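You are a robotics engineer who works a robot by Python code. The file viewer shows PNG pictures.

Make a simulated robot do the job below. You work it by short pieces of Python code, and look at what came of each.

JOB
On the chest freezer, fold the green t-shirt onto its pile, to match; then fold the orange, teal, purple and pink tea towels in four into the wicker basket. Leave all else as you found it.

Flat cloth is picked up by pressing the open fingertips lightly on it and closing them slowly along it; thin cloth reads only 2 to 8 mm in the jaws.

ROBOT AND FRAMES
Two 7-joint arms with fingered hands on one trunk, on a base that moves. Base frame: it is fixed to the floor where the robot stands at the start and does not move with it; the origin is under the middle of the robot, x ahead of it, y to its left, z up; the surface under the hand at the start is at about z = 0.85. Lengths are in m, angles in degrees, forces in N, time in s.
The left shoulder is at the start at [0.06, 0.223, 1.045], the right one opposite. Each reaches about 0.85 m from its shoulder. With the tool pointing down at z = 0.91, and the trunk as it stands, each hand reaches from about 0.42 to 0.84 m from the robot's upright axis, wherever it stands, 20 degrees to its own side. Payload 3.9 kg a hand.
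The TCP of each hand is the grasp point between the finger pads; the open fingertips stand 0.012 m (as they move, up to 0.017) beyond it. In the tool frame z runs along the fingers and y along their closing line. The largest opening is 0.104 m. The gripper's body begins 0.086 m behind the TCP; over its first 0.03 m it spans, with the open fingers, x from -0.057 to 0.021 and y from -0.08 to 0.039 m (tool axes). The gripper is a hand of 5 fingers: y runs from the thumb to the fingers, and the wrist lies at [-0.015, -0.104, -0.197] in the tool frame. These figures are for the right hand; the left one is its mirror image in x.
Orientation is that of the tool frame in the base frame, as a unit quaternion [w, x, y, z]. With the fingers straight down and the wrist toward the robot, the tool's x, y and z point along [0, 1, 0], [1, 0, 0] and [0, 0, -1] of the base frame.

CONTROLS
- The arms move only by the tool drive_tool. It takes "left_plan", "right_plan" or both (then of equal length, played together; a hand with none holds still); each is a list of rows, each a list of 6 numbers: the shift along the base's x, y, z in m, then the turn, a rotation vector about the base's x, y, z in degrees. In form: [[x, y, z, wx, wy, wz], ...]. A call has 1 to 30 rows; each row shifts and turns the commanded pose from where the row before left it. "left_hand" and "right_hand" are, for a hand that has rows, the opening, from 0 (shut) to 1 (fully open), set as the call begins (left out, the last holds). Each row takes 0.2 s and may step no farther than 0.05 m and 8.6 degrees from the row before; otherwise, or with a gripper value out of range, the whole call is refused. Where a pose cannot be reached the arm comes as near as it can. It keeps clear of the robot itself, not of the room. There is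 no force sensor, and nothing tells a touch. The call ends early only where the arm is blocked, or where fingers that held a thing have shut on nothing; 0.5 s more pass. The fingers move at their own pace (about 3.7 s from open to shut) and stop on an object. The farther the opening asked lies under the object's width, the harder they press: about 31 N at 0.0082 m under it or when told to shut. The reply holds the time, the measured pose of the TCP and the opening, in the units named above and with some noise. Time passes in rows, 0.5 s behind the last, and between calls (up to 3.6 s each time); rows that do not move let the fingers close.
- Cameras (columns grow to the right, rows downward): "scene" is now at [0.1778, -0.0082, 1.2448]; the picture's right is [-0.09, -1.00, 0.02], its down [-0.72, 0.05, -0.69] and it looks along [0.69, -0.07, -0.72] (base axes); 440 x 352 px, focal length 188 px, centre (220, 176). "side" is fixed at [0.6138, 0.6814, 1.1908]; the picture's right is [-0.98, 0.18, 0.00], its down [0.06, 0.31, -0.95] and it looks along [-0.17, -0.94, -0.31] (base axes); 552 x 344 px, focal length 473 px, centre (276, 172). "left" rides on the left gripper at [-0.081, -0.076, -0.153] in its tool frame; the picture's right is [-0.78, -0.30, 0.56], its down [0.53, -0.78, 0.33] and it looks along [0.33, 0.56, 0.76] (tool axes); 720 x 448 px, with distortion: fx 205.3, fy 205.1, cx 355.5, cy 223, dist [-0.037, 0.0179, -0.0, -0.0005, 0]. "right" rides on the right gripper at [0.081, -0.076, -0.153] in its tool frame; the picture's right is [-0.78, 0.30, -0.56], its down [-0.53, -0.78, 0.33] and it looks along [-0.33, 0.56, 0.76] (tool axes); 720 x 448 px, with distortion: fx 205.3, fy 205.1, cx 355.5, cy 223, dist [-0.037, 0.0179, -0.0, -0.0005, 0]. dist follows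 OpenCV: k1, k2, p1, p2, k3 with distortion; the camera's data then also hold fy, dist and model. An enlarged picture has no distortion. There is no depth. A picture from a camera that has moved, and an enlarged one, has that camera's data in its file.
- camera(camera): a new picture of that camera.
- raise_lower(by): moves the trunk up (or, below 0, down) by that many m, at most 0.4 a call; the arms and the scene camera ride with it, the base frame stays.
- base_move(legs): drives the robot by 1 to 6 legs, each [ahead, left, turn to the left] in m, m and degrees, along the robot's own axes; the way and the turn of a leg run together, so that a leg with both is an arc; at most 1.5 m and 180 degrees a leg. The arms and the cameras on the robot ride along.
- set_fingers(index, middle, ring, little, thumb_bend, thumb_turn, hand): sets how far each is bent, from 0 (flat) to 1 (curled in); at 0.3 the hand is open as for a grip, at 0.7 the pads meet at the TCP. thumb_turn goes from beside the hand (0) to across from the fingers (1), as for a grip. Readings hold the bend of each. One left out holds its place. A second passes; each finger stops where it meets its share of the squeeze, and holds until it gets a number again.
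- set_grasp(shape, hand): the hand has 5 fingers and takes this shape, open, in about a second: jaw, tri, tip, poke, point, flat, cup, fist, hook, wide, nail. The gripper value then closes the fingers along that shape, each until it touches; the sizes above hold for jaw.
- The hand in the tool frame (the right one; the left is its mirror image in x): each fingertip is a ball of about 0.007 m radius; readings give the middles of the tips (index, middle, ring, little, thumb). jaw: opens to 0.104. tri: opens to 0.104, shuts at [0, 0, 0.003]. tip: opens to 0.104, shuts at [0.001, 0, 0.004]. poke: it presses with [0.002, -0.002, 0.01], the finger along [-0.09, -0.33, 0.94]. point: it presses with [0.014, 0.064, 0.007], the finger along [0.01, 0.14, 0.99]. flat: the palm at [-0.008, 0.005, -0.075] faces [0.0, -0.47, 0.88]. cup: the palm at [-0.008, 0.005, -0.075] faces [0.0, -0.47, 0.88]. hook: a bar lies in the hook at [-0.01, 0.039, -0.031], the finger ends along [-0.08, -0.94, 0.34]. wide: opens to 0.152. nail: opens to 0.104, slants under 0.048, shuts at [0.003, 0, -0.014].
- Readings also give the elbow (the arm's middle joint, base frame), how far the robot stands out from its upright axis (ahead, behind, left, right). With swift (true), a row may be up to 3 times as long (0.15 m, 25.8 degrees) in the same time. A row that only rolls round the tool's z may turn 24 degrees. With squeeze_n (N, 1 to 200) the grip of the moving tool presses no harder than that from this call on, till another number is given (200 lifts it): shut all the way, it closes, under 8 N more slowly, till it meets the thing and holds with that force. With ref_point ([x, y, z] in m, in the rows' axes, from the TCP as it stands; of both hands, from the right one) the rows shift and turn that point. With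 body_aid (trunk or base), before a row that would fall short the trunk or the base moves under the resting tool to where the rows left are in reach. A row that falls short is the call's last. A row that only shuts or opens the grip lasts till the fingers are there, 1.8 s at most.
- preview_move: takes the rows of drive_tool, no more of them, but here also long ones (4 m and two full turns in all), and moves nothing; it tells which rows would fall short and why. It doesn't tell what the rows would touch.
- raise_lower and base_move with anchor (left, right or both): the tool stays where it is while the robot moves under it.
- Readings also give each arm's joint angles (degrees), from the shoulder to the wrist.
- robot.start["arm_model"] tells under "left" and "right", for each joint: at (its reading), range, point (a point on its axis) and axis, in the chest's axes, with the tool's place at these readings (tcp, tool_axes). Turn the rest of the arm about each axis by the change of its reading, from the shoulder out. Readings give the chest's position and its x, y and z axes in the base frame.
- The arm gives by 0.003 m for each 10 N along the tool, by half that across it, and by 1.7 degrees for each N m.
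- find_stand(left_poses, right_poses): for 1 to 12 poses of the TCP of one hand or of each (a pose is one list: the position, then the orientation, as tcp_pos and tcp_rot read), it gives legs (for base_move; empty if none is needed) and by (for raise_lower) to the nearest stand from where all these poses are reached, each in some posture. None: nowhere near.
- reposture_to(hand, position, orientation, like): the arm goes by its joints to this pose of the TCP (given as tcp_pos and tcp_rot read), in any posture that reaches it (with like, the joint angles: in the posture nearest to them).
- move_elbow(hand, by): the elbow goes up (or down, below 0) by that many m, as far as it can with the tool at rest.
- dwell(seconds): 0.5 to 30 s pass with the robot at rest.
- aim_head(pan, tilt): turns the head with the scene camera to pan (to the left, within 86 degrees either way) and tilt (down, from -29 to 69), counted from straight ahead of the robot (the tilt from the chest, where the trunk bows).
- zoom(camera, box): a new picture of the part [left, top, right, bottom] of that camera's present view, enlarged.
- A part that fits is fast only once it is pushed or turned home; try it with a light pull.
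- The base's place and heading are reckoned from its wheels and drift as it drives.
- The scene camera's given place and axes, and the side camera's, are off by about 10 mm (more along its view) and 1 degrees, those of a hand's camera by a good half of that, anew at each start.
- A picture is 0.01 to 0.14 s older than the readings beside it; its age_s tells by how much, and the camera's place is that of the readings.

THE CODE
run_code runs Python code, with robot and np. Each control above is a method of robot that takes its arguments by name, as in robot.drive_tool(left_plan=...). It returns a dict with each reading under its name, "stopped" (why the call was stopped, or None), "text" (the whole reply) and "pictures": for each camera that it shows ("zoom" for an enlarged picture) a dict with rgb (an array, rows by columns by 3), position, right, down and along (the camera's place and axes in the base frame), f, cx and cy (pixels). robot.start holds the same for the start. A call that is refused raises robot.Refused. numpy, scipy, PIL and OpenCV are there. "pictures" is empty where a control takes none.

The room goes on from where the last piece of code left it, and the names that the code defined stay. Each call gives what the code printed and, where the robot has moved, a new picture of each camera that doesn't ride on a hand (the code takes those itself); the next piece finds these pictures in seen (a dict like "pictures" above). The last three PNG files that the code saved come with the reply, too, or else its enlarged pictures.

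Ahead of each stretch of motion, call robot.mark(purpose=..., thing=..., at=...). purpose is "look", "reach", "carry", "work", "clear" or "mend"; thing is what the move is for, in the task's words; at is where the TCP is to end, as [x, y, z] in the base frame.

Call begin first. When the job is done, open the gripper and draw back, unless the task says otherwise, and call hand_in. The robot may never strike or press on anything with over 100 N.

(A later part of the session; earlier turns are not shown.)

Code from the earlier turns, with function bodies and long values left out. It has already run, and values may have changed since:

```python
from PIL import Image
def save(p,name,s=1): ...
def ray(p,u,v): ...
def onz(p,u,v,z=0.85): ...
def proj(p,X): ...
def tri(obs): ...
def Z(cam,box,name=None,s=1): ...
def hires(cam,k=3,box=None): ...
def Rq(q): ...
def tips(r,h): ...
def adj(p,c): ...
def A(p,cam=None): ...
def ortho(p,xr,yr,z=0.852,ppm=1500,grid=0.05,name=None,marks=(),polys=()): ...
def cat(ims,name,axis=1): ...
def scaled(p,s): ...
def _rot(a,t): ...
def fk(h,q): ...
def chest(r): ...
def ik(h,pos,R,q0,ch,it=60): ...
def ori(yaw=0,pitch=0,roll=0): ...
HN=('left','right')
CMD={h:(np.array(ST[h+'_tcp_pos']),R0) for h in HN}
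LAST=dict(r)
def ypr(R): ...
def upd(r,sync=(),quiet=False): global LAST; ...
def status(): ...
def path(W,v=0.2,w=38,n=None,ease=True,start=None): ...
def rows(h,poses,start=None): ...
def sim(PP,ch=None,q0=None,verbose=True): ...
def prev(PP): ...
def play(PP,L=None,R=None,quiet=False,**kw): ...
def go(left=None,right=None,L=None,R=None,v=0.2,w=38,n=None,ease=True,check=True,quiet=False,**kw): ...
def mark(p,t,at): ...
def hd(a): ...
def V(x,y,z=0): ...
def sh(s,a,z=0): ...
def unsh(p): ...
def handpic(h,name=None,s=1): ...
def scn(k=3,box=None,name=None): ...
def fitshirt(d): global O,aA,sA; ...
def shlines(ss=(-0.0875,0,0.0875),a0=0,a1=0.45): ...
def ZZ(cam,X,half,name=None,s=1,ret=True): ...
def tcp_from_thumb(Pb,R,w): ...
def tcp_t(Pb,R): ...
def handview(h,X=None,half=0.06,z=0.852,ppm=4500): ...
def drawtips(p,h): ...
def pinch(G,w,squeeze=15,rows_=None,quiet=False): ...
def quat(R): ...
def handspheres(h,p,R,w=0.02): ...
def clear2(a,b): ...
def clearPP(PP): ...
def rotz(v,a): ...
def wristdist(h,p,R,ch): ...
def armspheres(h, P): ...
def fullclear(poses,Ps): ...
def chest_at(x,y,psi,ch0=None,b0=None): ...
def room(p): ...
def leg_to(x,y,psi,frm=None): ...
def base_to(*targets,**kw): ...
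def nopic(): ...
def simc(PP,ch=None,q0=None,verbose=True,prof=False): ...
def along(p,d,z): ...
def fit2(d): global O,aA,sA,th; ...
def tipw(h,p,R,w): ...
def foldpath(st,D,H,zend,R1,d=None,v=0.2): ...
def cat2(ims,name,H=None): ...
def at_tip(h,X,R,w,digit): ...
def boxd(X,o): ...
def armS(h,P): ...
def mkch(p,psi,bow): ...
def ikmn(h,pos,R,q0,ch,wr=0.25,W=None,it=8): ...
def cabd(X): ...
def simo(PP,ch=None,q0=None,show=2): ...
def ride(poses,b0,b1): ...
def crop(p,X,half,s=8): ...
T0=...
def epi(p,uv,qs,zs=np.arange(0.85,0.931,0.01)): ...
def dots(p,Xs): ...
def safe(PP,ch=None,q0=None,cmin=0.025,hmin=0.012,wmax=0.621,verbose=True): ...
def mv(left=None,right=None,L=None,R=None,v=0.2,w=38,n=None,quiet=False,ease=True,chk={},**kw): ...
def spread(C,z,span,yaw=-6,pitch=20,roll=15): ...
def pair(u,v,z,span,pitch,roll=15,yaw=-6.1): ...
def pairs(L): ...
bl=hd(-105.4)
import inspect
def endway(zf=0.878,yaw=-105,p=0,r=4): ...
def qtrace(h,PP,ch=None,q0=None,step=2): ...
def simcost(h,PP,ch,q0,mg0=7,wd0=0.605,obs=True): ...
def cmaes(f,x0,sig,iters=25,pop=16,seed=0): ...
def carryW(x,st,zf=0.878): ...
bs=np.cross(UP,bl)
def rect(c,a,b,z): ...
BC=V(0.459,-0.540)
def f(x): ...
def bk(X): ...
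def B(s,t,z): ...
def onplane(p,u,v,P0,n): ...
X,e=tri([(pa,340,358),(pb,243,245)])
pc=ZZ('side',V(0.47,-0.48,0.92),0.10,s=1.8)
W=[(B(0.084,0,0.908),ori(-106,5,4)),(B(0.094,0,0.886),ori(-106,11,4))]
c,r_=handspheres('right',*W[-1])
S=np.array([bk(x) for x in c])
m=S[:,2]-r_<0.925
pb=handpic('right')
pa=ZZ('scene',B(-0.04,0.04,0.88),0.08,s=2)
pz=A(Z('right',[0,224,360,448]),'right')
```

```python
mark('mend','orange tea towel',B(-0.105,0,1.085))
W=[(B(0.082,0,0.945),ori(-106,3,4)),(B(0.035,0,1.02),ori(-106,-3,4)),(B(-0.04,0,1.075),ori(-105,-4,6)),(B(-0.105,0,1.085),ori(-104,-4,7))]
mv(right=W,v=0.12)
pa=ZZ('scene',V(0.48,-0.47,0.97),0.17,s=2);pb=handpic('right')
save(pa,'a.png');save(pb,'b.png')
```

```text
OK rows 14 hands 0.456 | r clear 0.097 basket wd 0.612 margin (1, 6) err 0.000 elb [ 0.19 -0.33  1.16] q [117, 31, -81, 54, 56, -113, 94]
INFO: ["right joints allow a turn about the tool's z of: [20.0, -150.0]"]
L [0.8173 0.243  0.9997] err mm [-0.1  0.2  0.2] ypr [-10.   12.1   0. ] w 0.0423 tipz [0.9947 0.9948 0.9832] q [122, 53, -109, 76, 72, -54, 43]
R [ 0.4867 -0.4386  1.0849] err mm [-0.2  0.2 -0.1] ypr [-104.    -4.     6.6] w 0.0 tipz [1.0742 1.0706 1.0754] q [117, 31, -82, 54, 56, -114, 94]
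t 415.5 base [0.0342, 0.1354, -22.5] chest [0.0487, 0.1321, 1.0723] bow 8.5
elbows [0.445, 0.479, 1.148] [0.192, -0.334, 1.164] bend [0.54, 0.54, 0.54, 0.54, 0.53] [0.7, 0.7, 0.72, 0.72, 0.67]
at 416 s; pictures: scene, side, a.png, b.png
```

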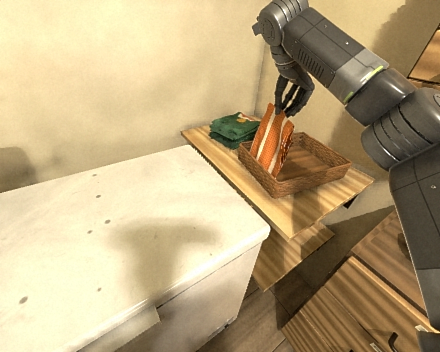

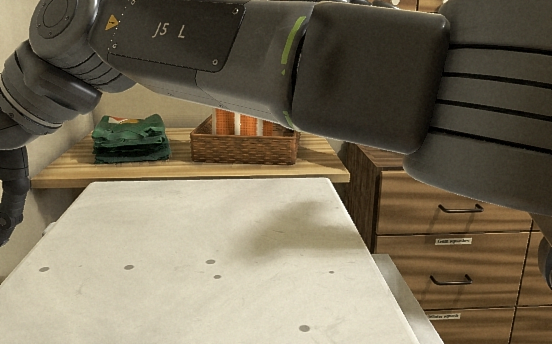

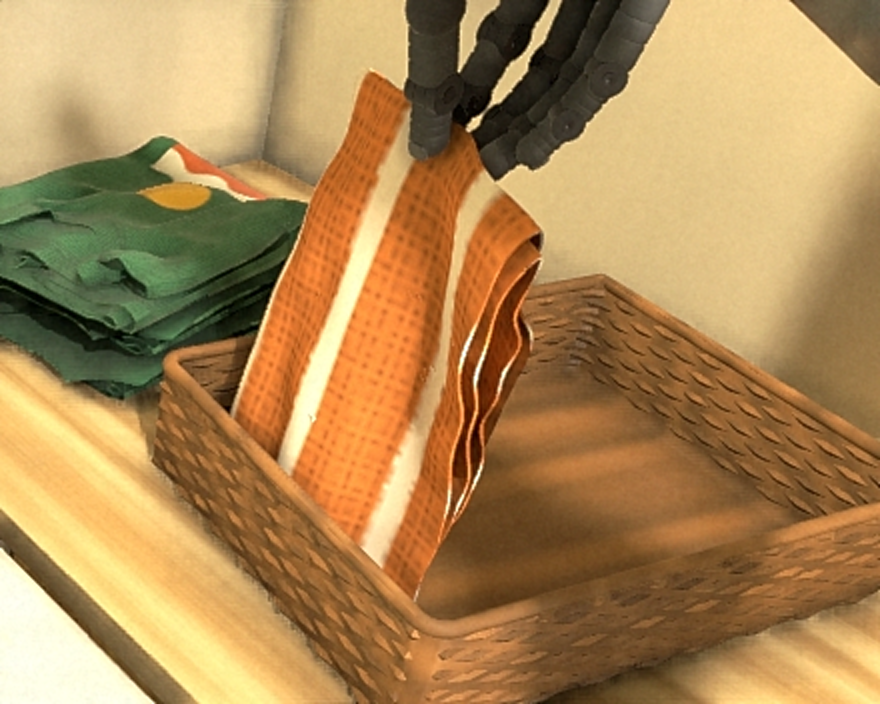

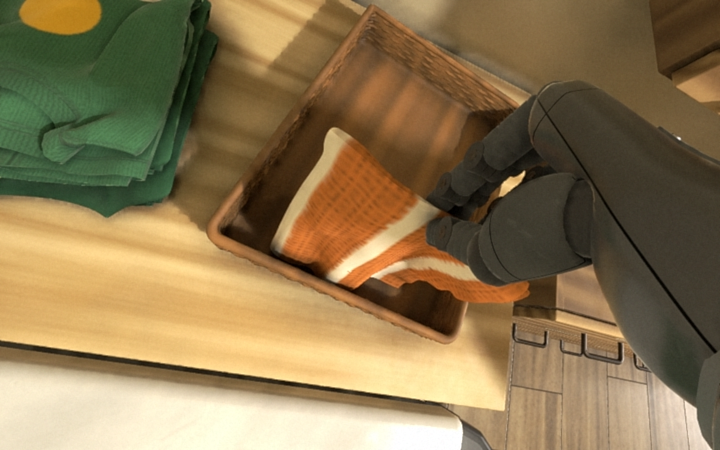

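```python
pa=ZZ('scene',V(0.48,-0.47,0.97),0.17,s=2);save(pa,'a0.png')
def layarc(zb=0.857,t=0.0,L=0.0):
    d=zb-0.857
    return [(B(-0.102,t,1.066+d+L),ori(-104,-4,6)),(B(-0.052,t,1.049+d+L),ori(-104,-4,5)),(B(0.004,t,1.017+d+L),ori(-105,-4,4)),(B(0.048,t,0.976+d+L/2),ori(-105,-3,4)),(B(0.08,t,0.928+d),ori(-105,1,4)),(B(0.093,t,0.888+d),ori(-105,8,4))]
mark('carry','orange tea towel',B(0.093,0,0.888))
mv(right=layarc(),v=0.12)
pa=ZZ('scene',V(0.46,-0.54,0.92),0.17,s=2);pb=handpic('right')
save(pa,'a.png');save(pb,'b.png')
```

```text
OK rows 14 hands 0.458 | r clear 0.09 basket wd 0.609 margin (2, 6) err 0.000 elb [ 0.16 -0.37  1.07] q [98, 41, -90, 43, 45, -83, 89]
INFO: ["right joints allow a turn about the tool's z of: [10.0, -110.0]"]
L [0.8171 0.2425 0.9999] err mm [-0.3 -0.3  0.4] ypr [-10.   12.1   0.1] w 0.0423 tipz [0.9949 0.9949 0.9834] q [122, 53, -109, 76, 72, -54, 43]
R [ 0.4343 -0.6295  0.8881] err mm [-0.   0.2  0.1] ypr [-104.8    7.9    3.9] w 0.0 tipz [0.8775 0.8751 0.8762] q [99, 41, -90, 44, 46, -83, 89]
t 421.0 base [0.0342, 0.1354, -22.5] chest [0.0483, 0.1316, 1.0726] bow 8.5
elbows [0.445, 0.479, 1.148] [0.16, -0.373, 1.069] bend [0.54, 0.54, 0.54, 0.54, 0.53] [0.7, 0.7, 0.72, 0.72, 0.67]
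at 421 s; pictures: scene, side, a0.png, a.png, b.png
```

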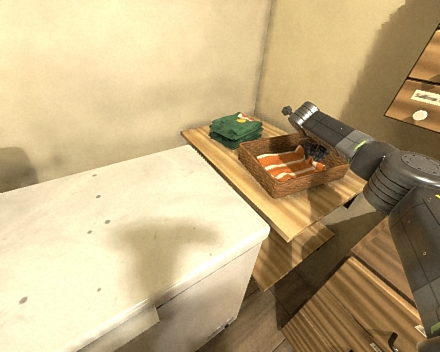

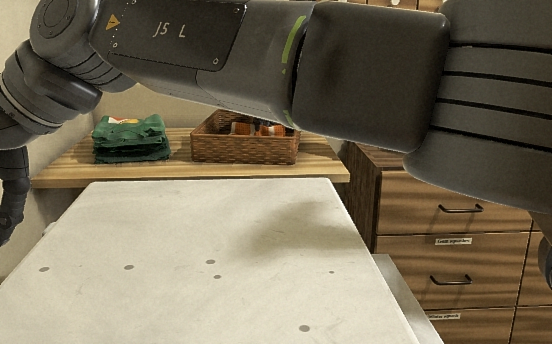

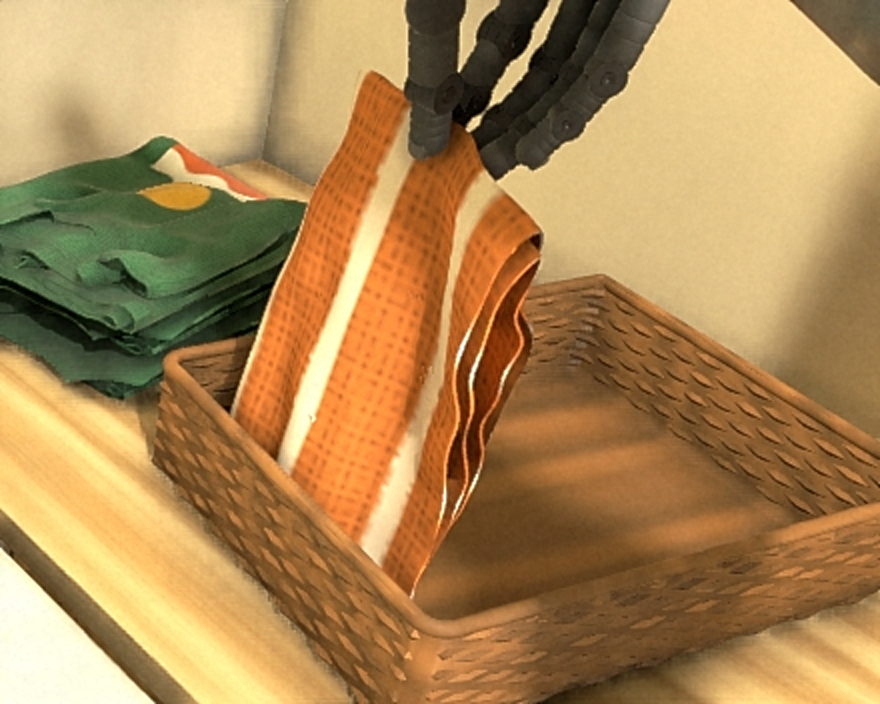

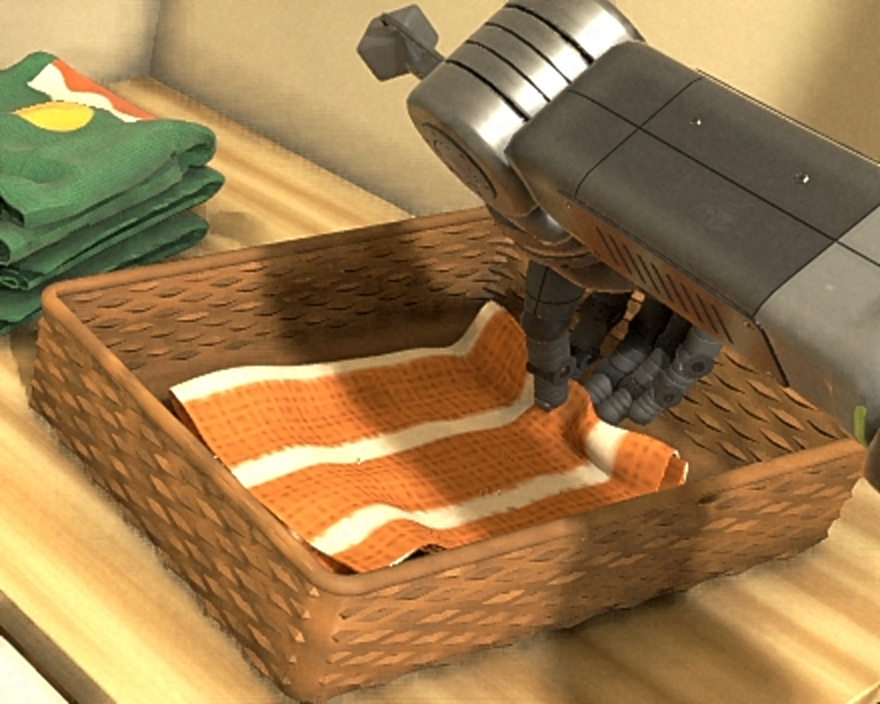

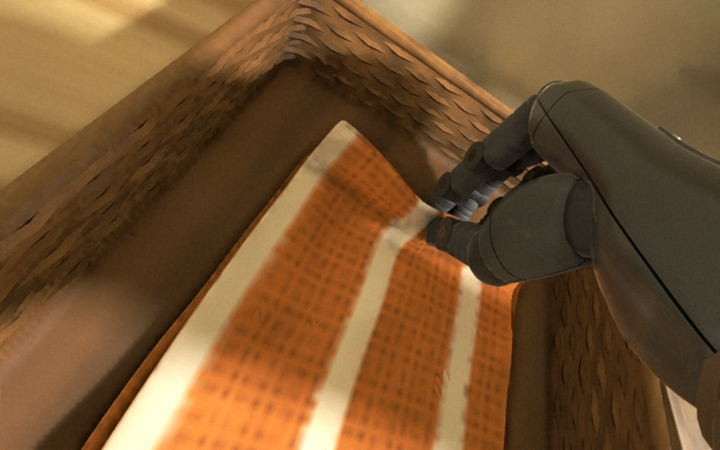

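```python
mark('clear','orange tea towel',B(0.04,0,1.03))
p0,R_0=CMD['right']
PP=path({'right':[(p0-bl*0.003,None)]},n=4,ease=False)
PP['right']+=path({'right':[(B(0.088,0,0.93),ori(-103,6,4)),(B(0.03,0,1.03),ori(-85,0,4))]},v=0.14,start={'right':PP['right'][-1]})['right']
assert safe(PP);play(PP,R=0.24)
pa=ZZ('scene',V(0.46,-0.54,0.9),0.15,s=2);pb=handpic('right')
save(pa,'a.png');save(pb,'b.png')
```

```text
OK rows 11 hands 0.471 | r clear 0.09 basket wd 0.601 margin (24, 6) err 0.000 elb [ 0.14 -0.38  1.13] q [113, 44, -85, 52, 55, -91, 66]
INFO: ["right joints allow a turn about the tool's z of: [30.0, -90.0]"]
L [0.8172 0.2426 0.9997] err mm [-0.2 -0.2  0.2] ypr [-10.   12.1   0.1] w 0.0423 tipz [0.9947 0.9947 0.9832] q [122, 53, -109, 76, 72, -54, 43]
R [ 0.4507 -0.5689  1.0303] err mm [-0.3  0.   0.3] ypr [-85.    0.    3.7] w 0.0278 tipz [1.0199 1.0196 1.0218] q [113, 44, -84, 52, 55, -91, 66]
t 424.3 base [0.0342, 0.1354, -22.5] chest [0.0482, 0.1318, 1.0729] bow 8.5
at 424 s; pictures: scene, side, a.png, b.png
```

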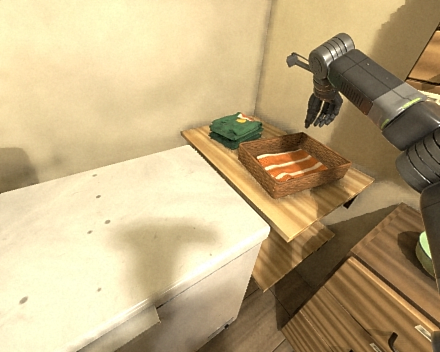

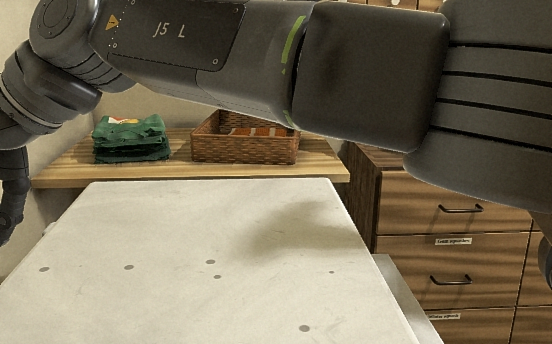

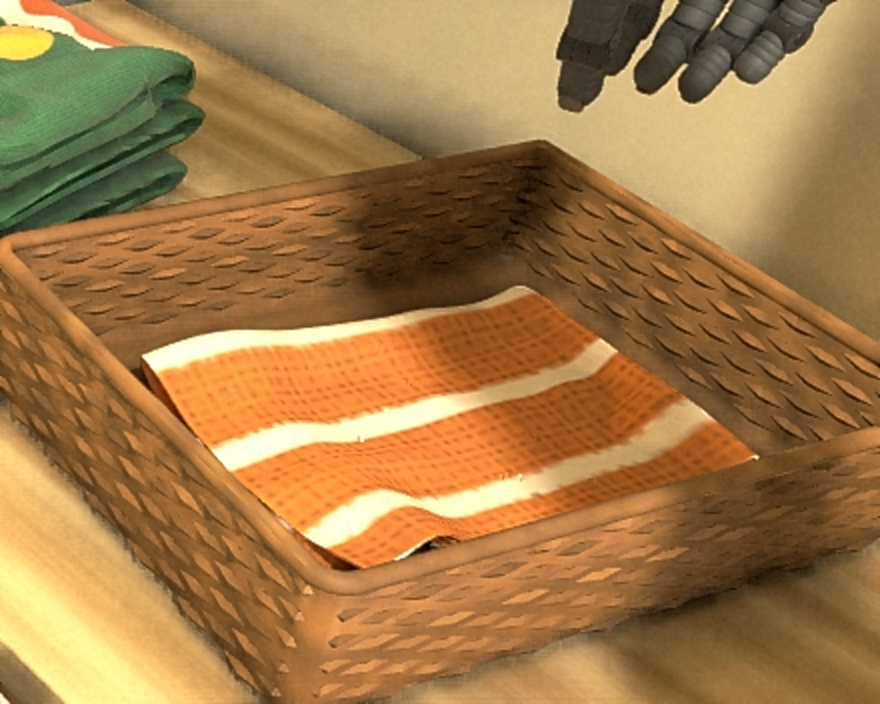

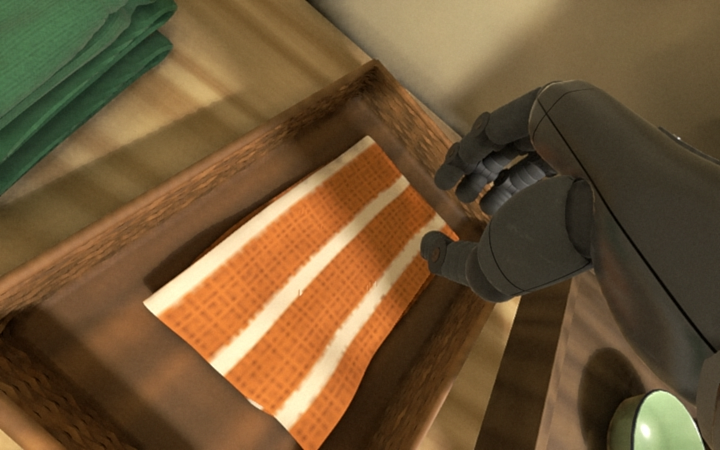

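```python
ortho(pb,(0.3,0.62),(-0.74,-0.36),0.868,2400,0.05,'o.png',polys=[rect(BC,0.105,0.08,0)])
for nm,obs in dict(c1=[(pa,143,355),(pb,143,302)],c2=[(pa,523,286),(pb,368,135)]).items():
    X,e=tri(obs);print(nm,bk(X),e)
pz=A(Z('right',[100,224,460,448]),'right');save(pz,'b.png')
ZZ('scene',B(-0.07,-0.04,0.875),0.05,'a.png',s=2);
```

```text
c1 [-0.098  0.08   0.873] [[-1.2, -0.4], [1.1, -0.1]]
c2 [0.125 0.078 0.868] [[1.5, -0.2], [-0.6, 0.1]]
at 424 s; pictures: o.png, b.png, a.png
```

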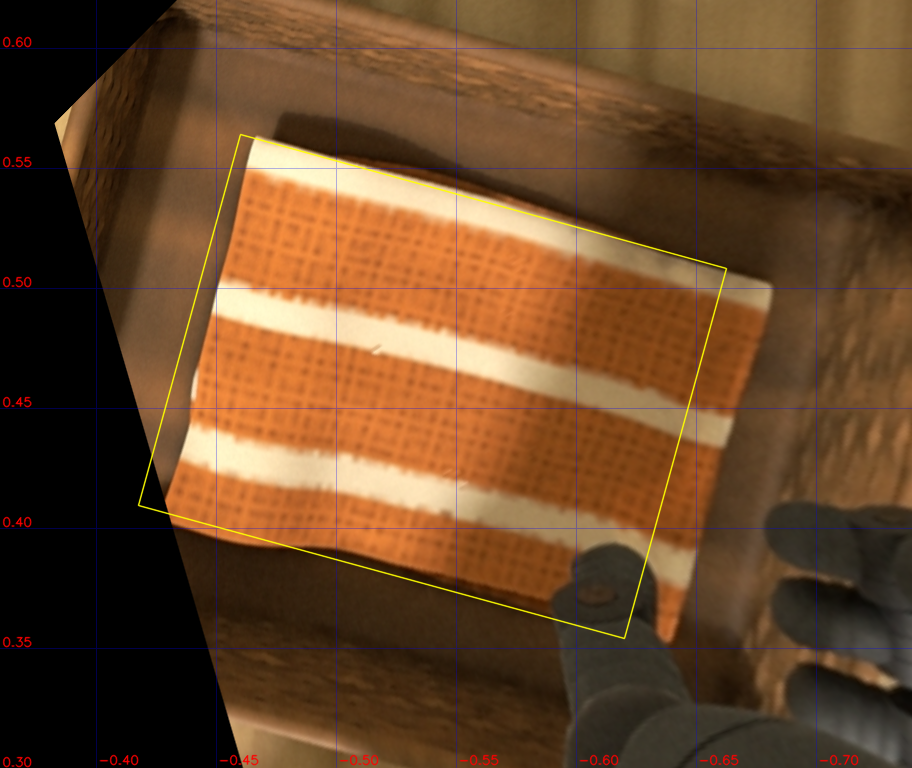

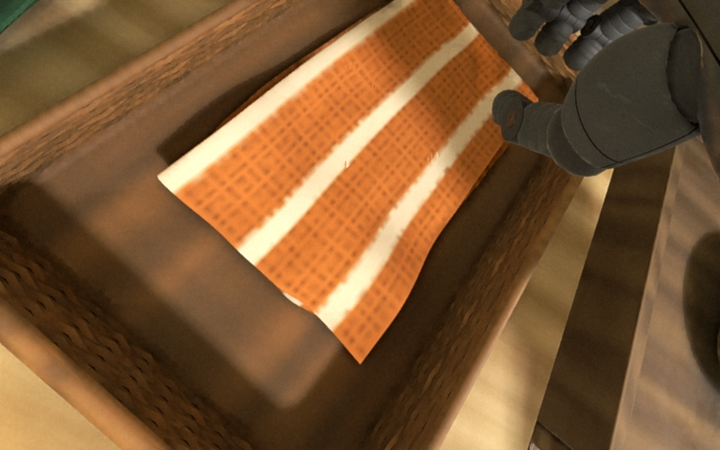

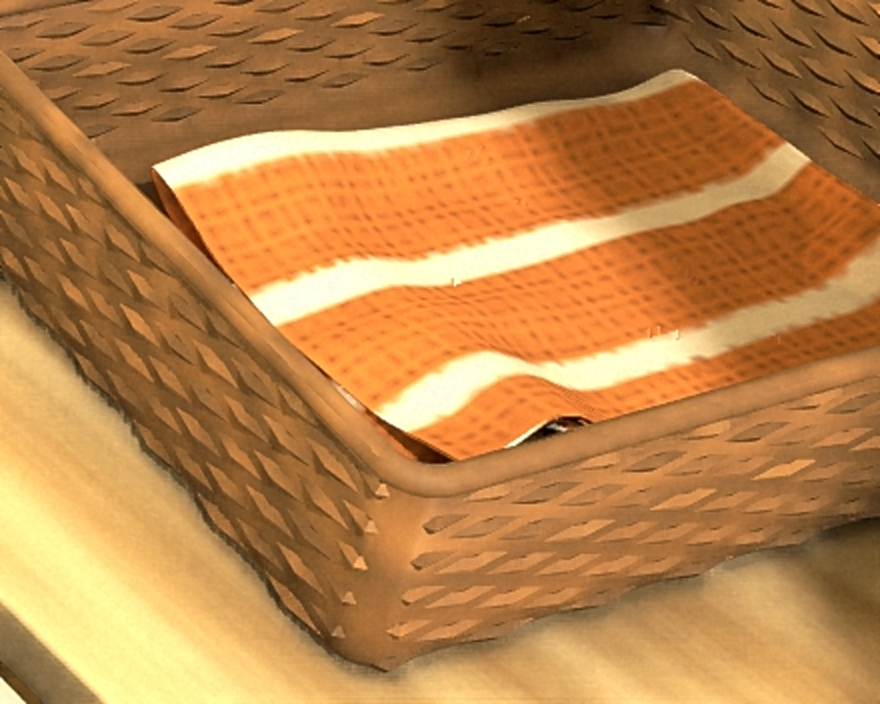

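```python
def campose(h,pos,R):
    sx=1 if h=='right' else -1
    p=dict(pb);M=R.as_matrix()
    p['position']=np.array(pos)+M@V(0.081*sx,-0.076,-0.153)
    rr=V(-0.78,0.30*sx,-0.56*sx);dd=V(-0.53*sx,-0.78,0.33);aa=V(-0.33*sx,0.56,0.76)
    p['right']=M@rr;p['down']=M@dd;p['along']=M@aa
    return p
T=B(-0.06,-0.078,0.862)
for pos,o in [(V(0.36,-0.40,1.03),(10,0,0)),(V(0.38,-0.42,1.03),(0,20,0)),(V(0.40,-0.42,1.05),(0,25,0)),(V(0.42,-0.40,1.08),(0,35,0)),(V(0.36,-0.46,1.03),(-10,15,0)),(V(0.40,-0.44,1.08),(-10,35,0))]:
    c=campose('right',pos,ori(*o));d=c['position']-T
    print(pos,o,'px',proj(c,T).round(),'cam',bk(c['position']),'ang',np.degrees(np.arctan2(-(d@bs),d[2])).round(),end=' ');safe(path({'right':[(pos,ori(*o))]}))
```

```text
[ 0.36 -0.4   1.03] (10, 0, 0) px [404. 253.] cam [-0.149 -0.236  1.183] ang 26.0 OK rows 14 hands 0.478 | r clear 0.085 cab wd 0.574 margin (24, 6) err 0.000 elb [-0.01 -0.42  1.09] q [108, 72, -73, 94, 101, -79, -9]
[ 0.38 -0.42  1.03] (0, 20, 0) px [356. 311.] cam [-0.14  -0.249  1.148] ang 31.0 OK rows 13 hands 0.478 | r clear 0.084 cab wd 0.572 margin (24, 6) err 0.000 elb [-0.07 -0.41  1.08] q [104, 83, -76, 103, 97, -52, -1]
[ 0.4  -0.42  1.05] (0, 25, 0) px [333. 361.] cam [-0.143 -0.239  1.157] ang 29.0 OK rows 13 hands 0.478 | r clear 0.084 cab wd 0.572 margin (24, 6) err 0.000 elb [-0.06 -0.41  1.08] q [104, 81, -75, 102, 96, -48, -1]
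[ 0.42 -0.4   1.08] (0, 35, 0) px [319. 462.] cam [-0.163 -0.241  1.162] ang 29.0 OK rows 13 hands 0.478 | r clear 0.084 cab wd 0.570 margin (25, 6) err 0.000 elb [-0.06 -0.41  1.08] q [105, 82, -76, 106, 92, -37, 5]
[ 0.36 -0.46  1.03] (-10, 15, 0) px [325. 254.] cam [-0.121 -0.237  1.158] ang 28.0 OK rows 11 hands 0.478 | r clear 0.084 cab wd 0.571 margin (24, 6) err 0.000 elb [-0.07 -0.41  1.08] q [107, 83, -76, 100, 90, -60, 7]
[ 0.4  -0.44  1.08] (-10, 35, 0) px [280. 412.] cam [-0.147 -0.24   1.162] ang 28.0 OK rows 12 hands 0.478 | r clear 0.084 cab wd 0.570 margin (25, 6) err 0.000 elb [-0.08 -0.41  1.08] q [107, 85, -78, 107, 80, -39, 17]
at 424 s; pictures: none, as the robot has not moved
```

```python
mark('clear','orange tea towel',(0.38,-0.42,1.04))
mv(right=[(V(0.38,-0.42,1.04),ori(0,16,0))],R=0.38)
pz=ZZ('right',T,0.06,'b.png',s=1.5);pb2=handpic('right');save(pb2,'a.png')
```

```text
OK rows 13 hands 0.478 | r clear 0.084 cab wd 0.572 margin (24, 6) err 0.000 elb [-0.05 -0.41  1.08] q [106, 79, -74, 100, 96, -60, 0]
INFO: ["right joints allow a turn about the tool's z of: [190.0, -150.0]"]
L [0.817  0.2422 1.    ] err mm [-0.4 -0.6  0.5] ypr [-10.   12.1   0.1] w 0.0423 tipz [0.995  0.995  0.9835] q [122, 53, -109, 76, 72, -54, 43]
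R [ 0.3799 -0.4204  1.0395] err mm [-0.1 -0.4 -0.5] ypr [ 0.1 16.1 -0.2] w 0.0406 tipz [1.0358 1.037  1.0227] q [104, 80, -72, 100, 96, -60, 0]
t 427.4 base [0.0342, 0.1354, -22.5] chest [0.0473, 0.1317, 1.0725] bow 8.4
elbows [0.446, 0.478, 1.148] [-0.054, -0.412, 1.081] bend [0.54, 0.54, 0.54, 0.54, 0.53] [0.55, 0.55, 0.54, 0.55, 0.54]
at 427 s; pictures: scene, side, b.png, a.png
```

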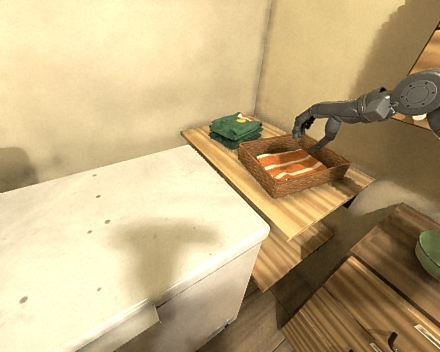

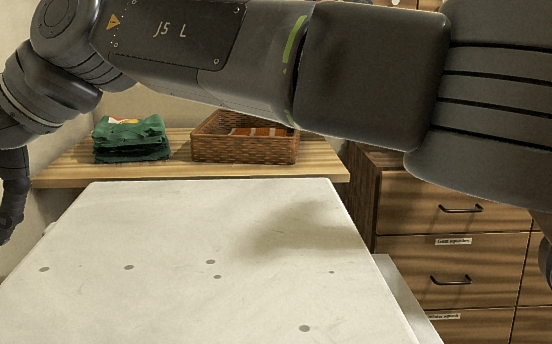

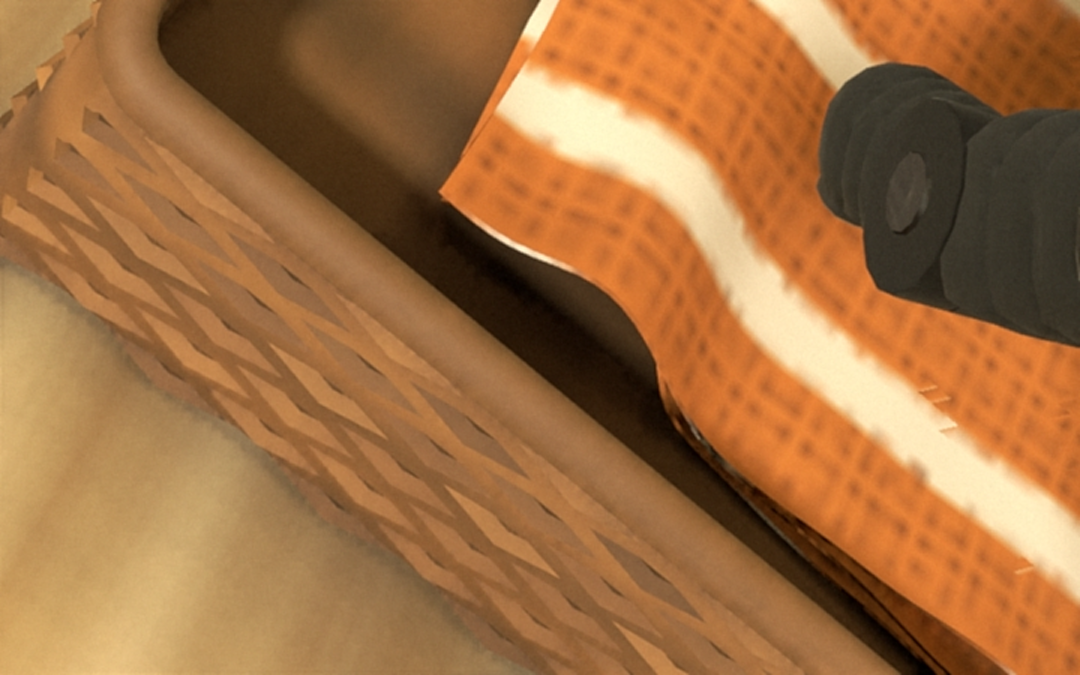

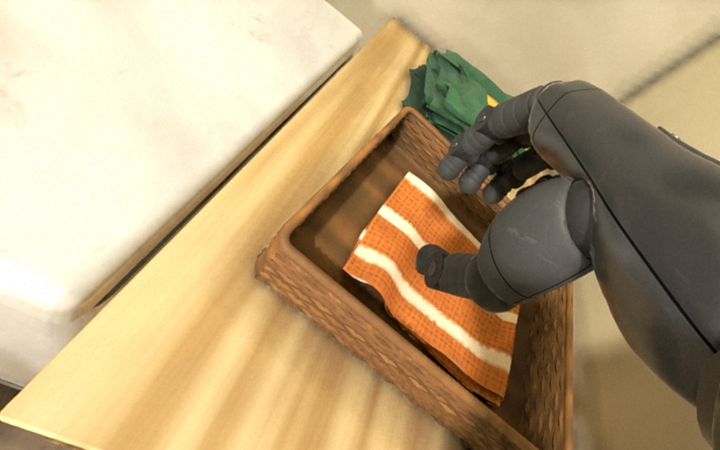

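```python
def bright(p,g=0.5):
    q=dict(p);q['rgb']=(255*(np.asarray(p['rgb'],float)/255)**g).astype(np.uint8);return q
def avgZ(cam,X,half,n=6,s=1.5):
    ps=[ZZ(cam,X,half) for i in range(n)];q=dict(ps[0]);q['rgb']=np.mean([p['rgb'] for p in ps],0).astype(np.uint8);return scaled(q,s)
print([bk(onz(pz,*uv,0.862)) for uv in [(440,192),(665,400),(780,530)]])
pq=avgZ('right',B(-0.03,-0.078,0.862),0.03);save(bright(pq),'b.png')
pq2=avgZ('right',B(0.06,-0.078,0.862),0.03);save(bright(pq2),'c.png')
save(bright(avgZ('scene',B(-0.06,-0.06,0.875),0.03,s=2.2),0.7),'a.png')
```

```text
[array([-0.092, -0.071,  0.862]), array([-0.034, -0.073,  0.862]), array([-0.002, -0.078,  0.862])]
at 427 s; pictures: b.png, c.png, a.png
```

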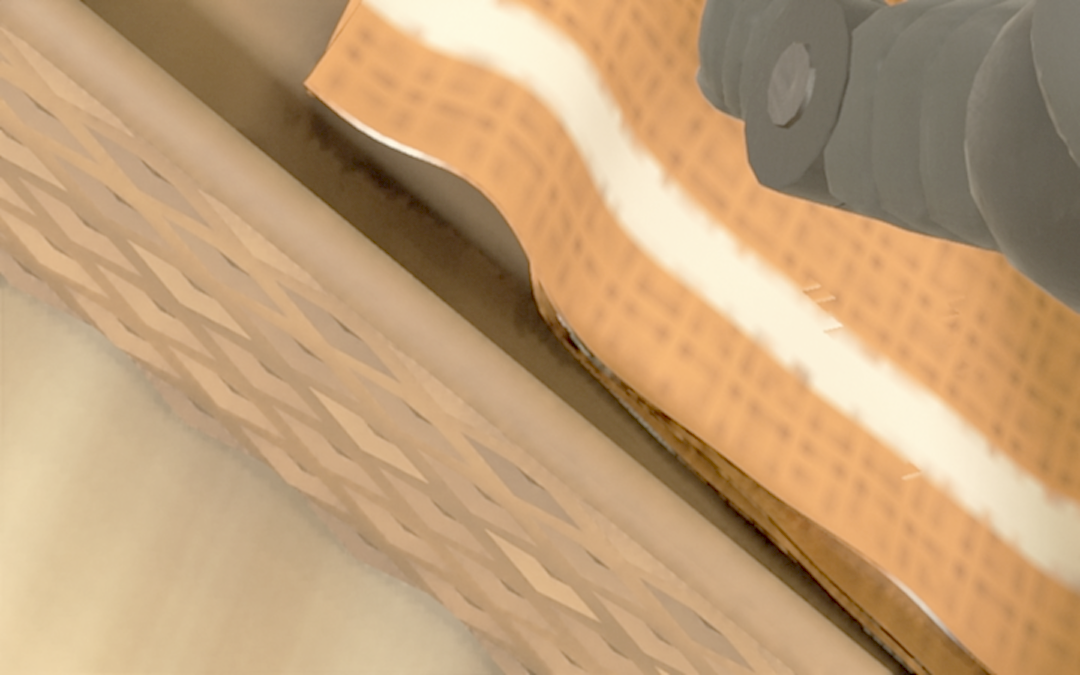

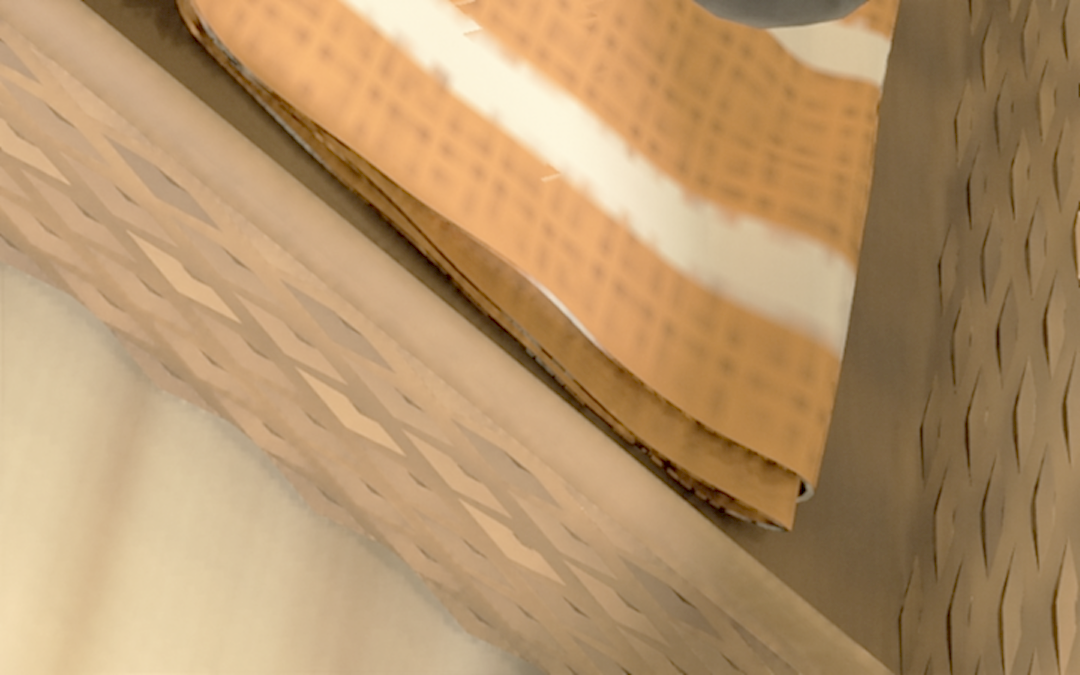

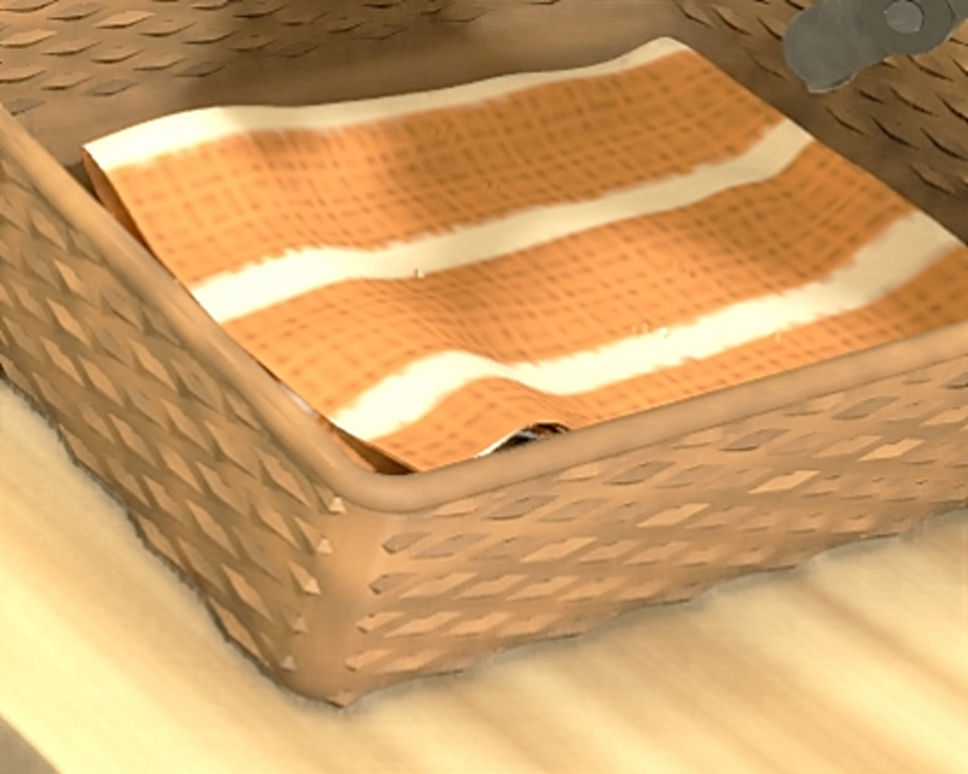

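```python
print(type(T0), T0.keys() if isinstance(T0,dict) else len(T0))
ks=list(T0.keys()) if isinstance(T0,dict) else range(len(T0))
for i,k in enumerate(ks):
    print(k,np.round(T0[k]['position'],3),T0[k]['f'],T0[k]['rgb'].shape)
cat2([T0[k]['rgb'] for k in ks],'t0.png',500)
_=robot.camera(camera='side')
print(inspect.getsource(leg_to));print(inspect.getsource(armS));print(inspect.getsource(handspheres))
```

```text
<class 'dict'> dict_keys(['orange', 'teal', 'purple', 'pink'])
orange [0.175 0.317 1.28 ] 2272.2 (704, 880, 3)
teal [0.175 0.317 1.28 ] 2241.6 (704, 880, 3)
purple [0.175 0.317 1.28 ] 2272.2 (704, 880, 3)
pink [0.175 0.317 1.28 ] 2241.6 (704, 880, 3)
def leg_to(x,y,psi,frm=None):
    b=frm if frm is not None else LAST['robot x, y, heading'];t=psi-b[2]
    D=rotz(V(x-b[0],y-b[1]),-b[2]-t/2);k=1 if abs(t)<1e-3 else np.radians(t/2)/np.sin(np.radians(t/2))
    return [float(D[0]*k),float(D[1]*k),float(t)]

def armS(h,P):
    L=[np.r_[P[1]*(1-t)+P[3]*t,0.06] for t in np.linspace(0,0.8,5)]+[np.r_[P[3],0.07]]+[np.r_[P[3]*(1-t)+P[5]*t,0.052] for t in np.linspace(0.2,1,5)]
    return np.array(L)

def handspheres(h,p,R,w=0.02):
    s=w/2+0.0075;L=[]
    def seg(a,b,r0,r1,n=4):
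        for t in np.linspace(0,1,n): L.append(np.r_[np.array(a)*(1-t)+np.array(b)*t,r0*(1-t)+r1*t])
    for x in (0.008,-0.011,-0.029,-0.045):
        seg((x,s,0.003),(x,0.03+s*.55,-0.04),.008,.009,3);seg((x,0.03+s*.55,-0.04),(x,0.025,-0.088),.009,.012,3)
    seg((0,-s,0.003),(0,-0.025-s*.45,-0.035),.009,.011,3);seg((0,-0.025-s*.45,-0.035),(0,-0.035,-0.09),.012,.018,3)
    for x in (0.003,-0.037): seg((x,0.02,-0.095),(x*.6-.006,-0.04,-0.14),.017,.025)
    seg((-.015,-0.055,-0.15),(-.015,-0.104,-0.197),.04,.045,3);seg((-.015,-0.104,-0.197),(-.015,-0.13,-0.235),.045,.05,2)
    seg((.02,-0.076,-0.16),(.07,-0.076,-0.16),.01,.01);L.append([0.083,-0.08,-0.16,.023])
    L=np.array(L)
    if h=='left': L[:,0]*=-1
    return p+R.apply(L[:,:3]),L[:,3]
at 427 s; pictures: none, as the robot has not moved
```

```python
_=robot.camera(camera='side')
ims=[T0[k]['rgb'] for k in ('teal','purple','pink')]
for i in range(2): Image.fromarray(np.hstack([np.asarray(a,np.uint8) for a in ims[:2]])).save('t0.png');Image.fromarray(np.asarray(ims[2],np.uint8)).save('t1.png')
o=np.maximum.reduce([ortho(T0[k],(0.5,1.1),(0.55,1.2),0.875,1400,0.05) for k in ('teal','purple','pink')]);Image.fromarray(o).save('t2.png');Image.fromarray(o).save('t2.png')
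```

```text
at 427 s; pictures: t0.png, t1.png, t2.png
```

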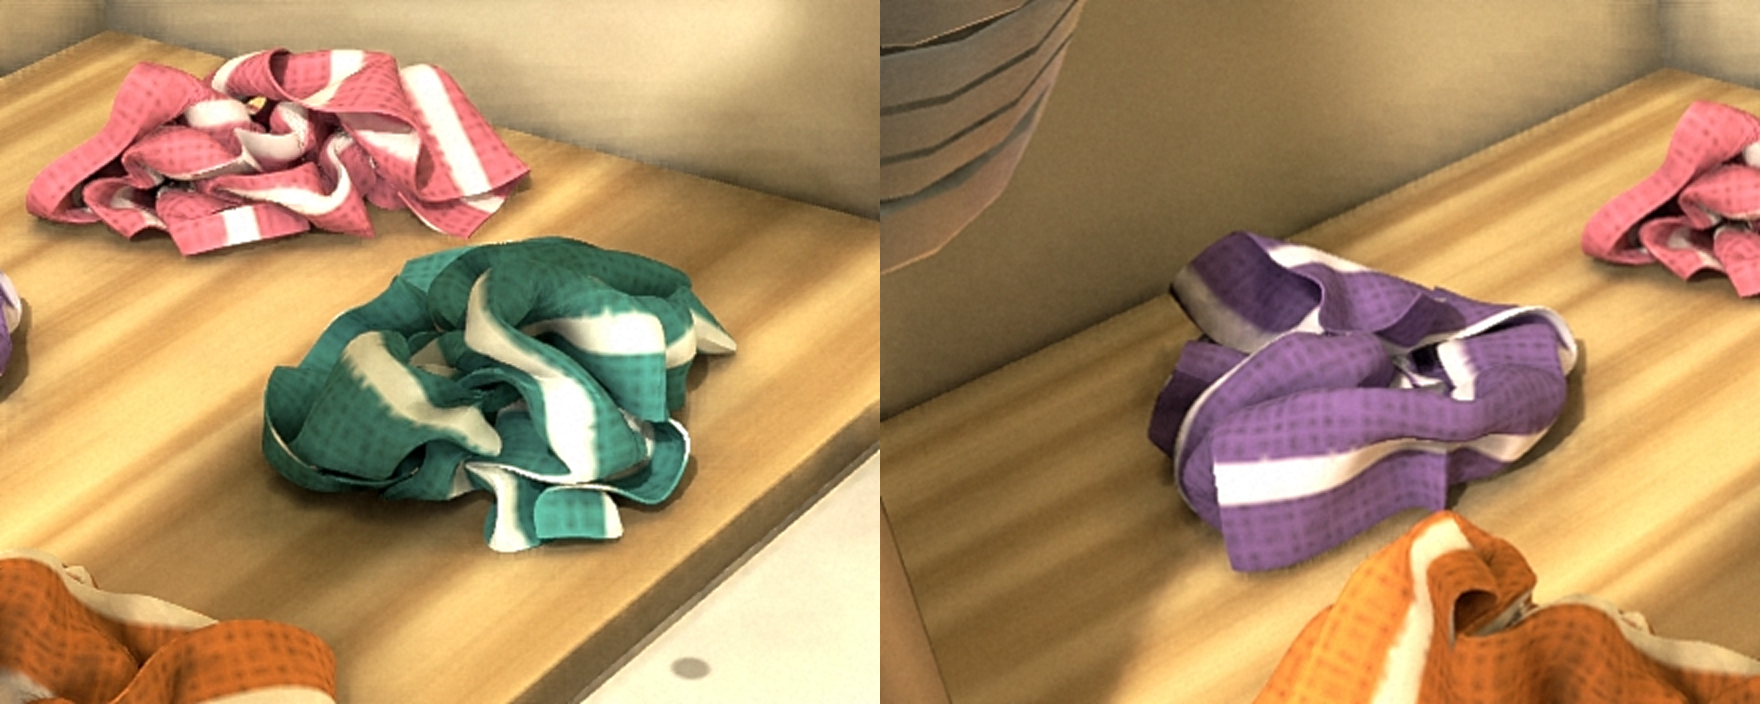

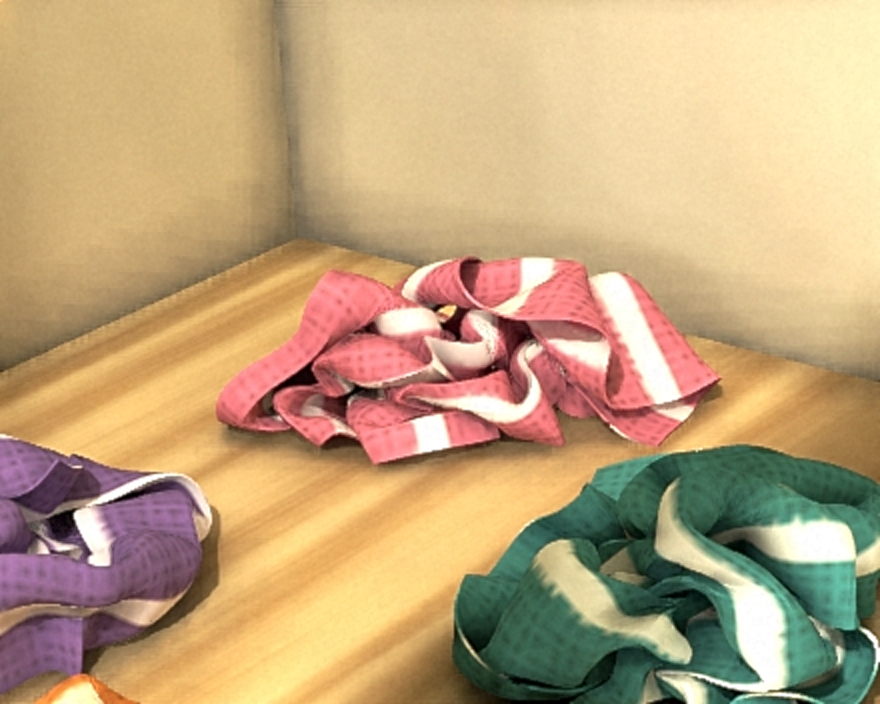

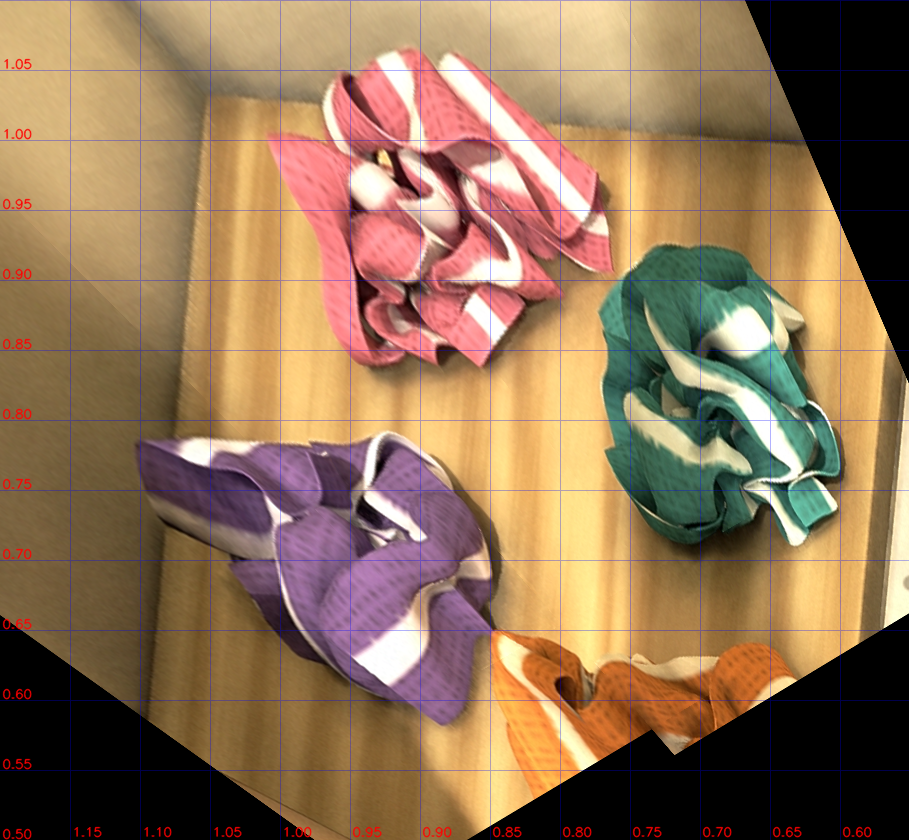

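```python
b0=LAST['robot x, y, heading'];bt=(0.05,0.24,2.5)
# clearance of both arms along the way
for f_ in (0,0.25,0.5,0.75,1):
    b=tuple(np.array(b0)*(1-f_)+np.array(bt)*f_);st=ride(CMD,b0,b);sv=dict(CMD);CMD.update(st)
    safe({h:[st[h]] for h in HN},ch=chest_at(*b));CMD.update(sv)
print(st['left'][0],st['right'][0])
```

```text
OK rows 1 hands 0.507 | l clear 0.141 hand-wall wd 0.523 margin (37, 3) err 0.000 elb [0.45 0.48 1.15] q [122, 52, -109, 75, 73, -54, 43] | r clear 0.084 cab wd 0.436 margin (43, 4) err 0.000 elb [-0.05 -0.41  1.08] q [104, 79, -72, 100, 96, -60, 0]
OK rows 1 hands 0.507 | l clear 0.167 hand-wall wd 0.523 margin (37, 3) err 0.000 elb [0.41 0.54 1.15] q [122, 52, -109, 75, 73, -54, 43] | r clear 0.111 cab wd 0.436 margin (43, 4) err 0.000 elb [ 0.01 -0.39  1.08] q [104, 79, -72, 100, 96, -60, 0]
OK rows 1 hands 0.507 | l clear 0.17 rack wd 0.523 margin (37, 3) err 0.000 elb [0.37 0.61 1.15] q [122, 52, -109, 75, 73, -54, 43] | r clear 0.144 cab wd 0.436 margin (43, 4) err 0.000 elb [ 0.08 -0.37  1.08] q [104, 79, -72, 100, 96, -60, 0]
OK rows 1 hands 0.507 | l clear 0.115 rack wd 0.523 margin (37, 3) err 0.000 elb [0.33 0.67 1.15] q [122, 52, -109, 75, 73, -54, 43] | r clear 0.183 bowls wd 0.436 margin (43, 4) err 0.000 elb [ 0.14 -0.33  1.08] q [104, 79, -72, 100, 96, -60, 0]
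OK rows 1 hands 0.507 | l clear 0.067 rack wd 0.523 margin (37, 3) err 0.000 elb [0.28 0.72 1.15] q [122, 52, -109, 75, 73, -54, 43] | r clear 0.172 basket wd 0.436 margin (43, 4) err 0.000 elb [ 0.2  -0.29  1.08] q [104, 79, -72, 100, 96, -60, 0]
[0.7144 0.6683 0.9995] [ 0.5981 -0.1172  1.04  ]
at 427 s; pictures: none, as the robot has not moved
```

```python
mark('reach','teal tea towel',st['left'][0])
base_to(bt)
upd(robot.aim_head(pan=2,tilt=16),quiet=True)
TC=V(0.80,0.69,0.885)
pa=ZZ('scene',TC,0.1,'a.png',s=2.5);pb=ZZ('left',TC,0.11,'b.png',s=1.7);save(handpic('left'),'l.png')
```

```text
L [0.7149 0.6675 1.0009] err mm [0. 0. 0.] ypr [14.9 12.1  0.2] w 0.0423 tipz [0.9959 0.996  0.9844] q [122, 53, -109, 76, 72, -54, 43]
R [ 0.5993 -0.1182  1.0387] err mm [0. 0. 0.] ypr [24.9 16.   0.1] w 0.0406 tipz [1.035  1.0361 1.0219] q [104, 80, -72, 100, 96, -60, 0]
t 429.2 base [0.0543, 0.2423, 2.3] chest [0.0644, 0.2419, 1.0725] bow 8.4
at 430 s; pictures: scene, side, a.png, b.png, l.png
```

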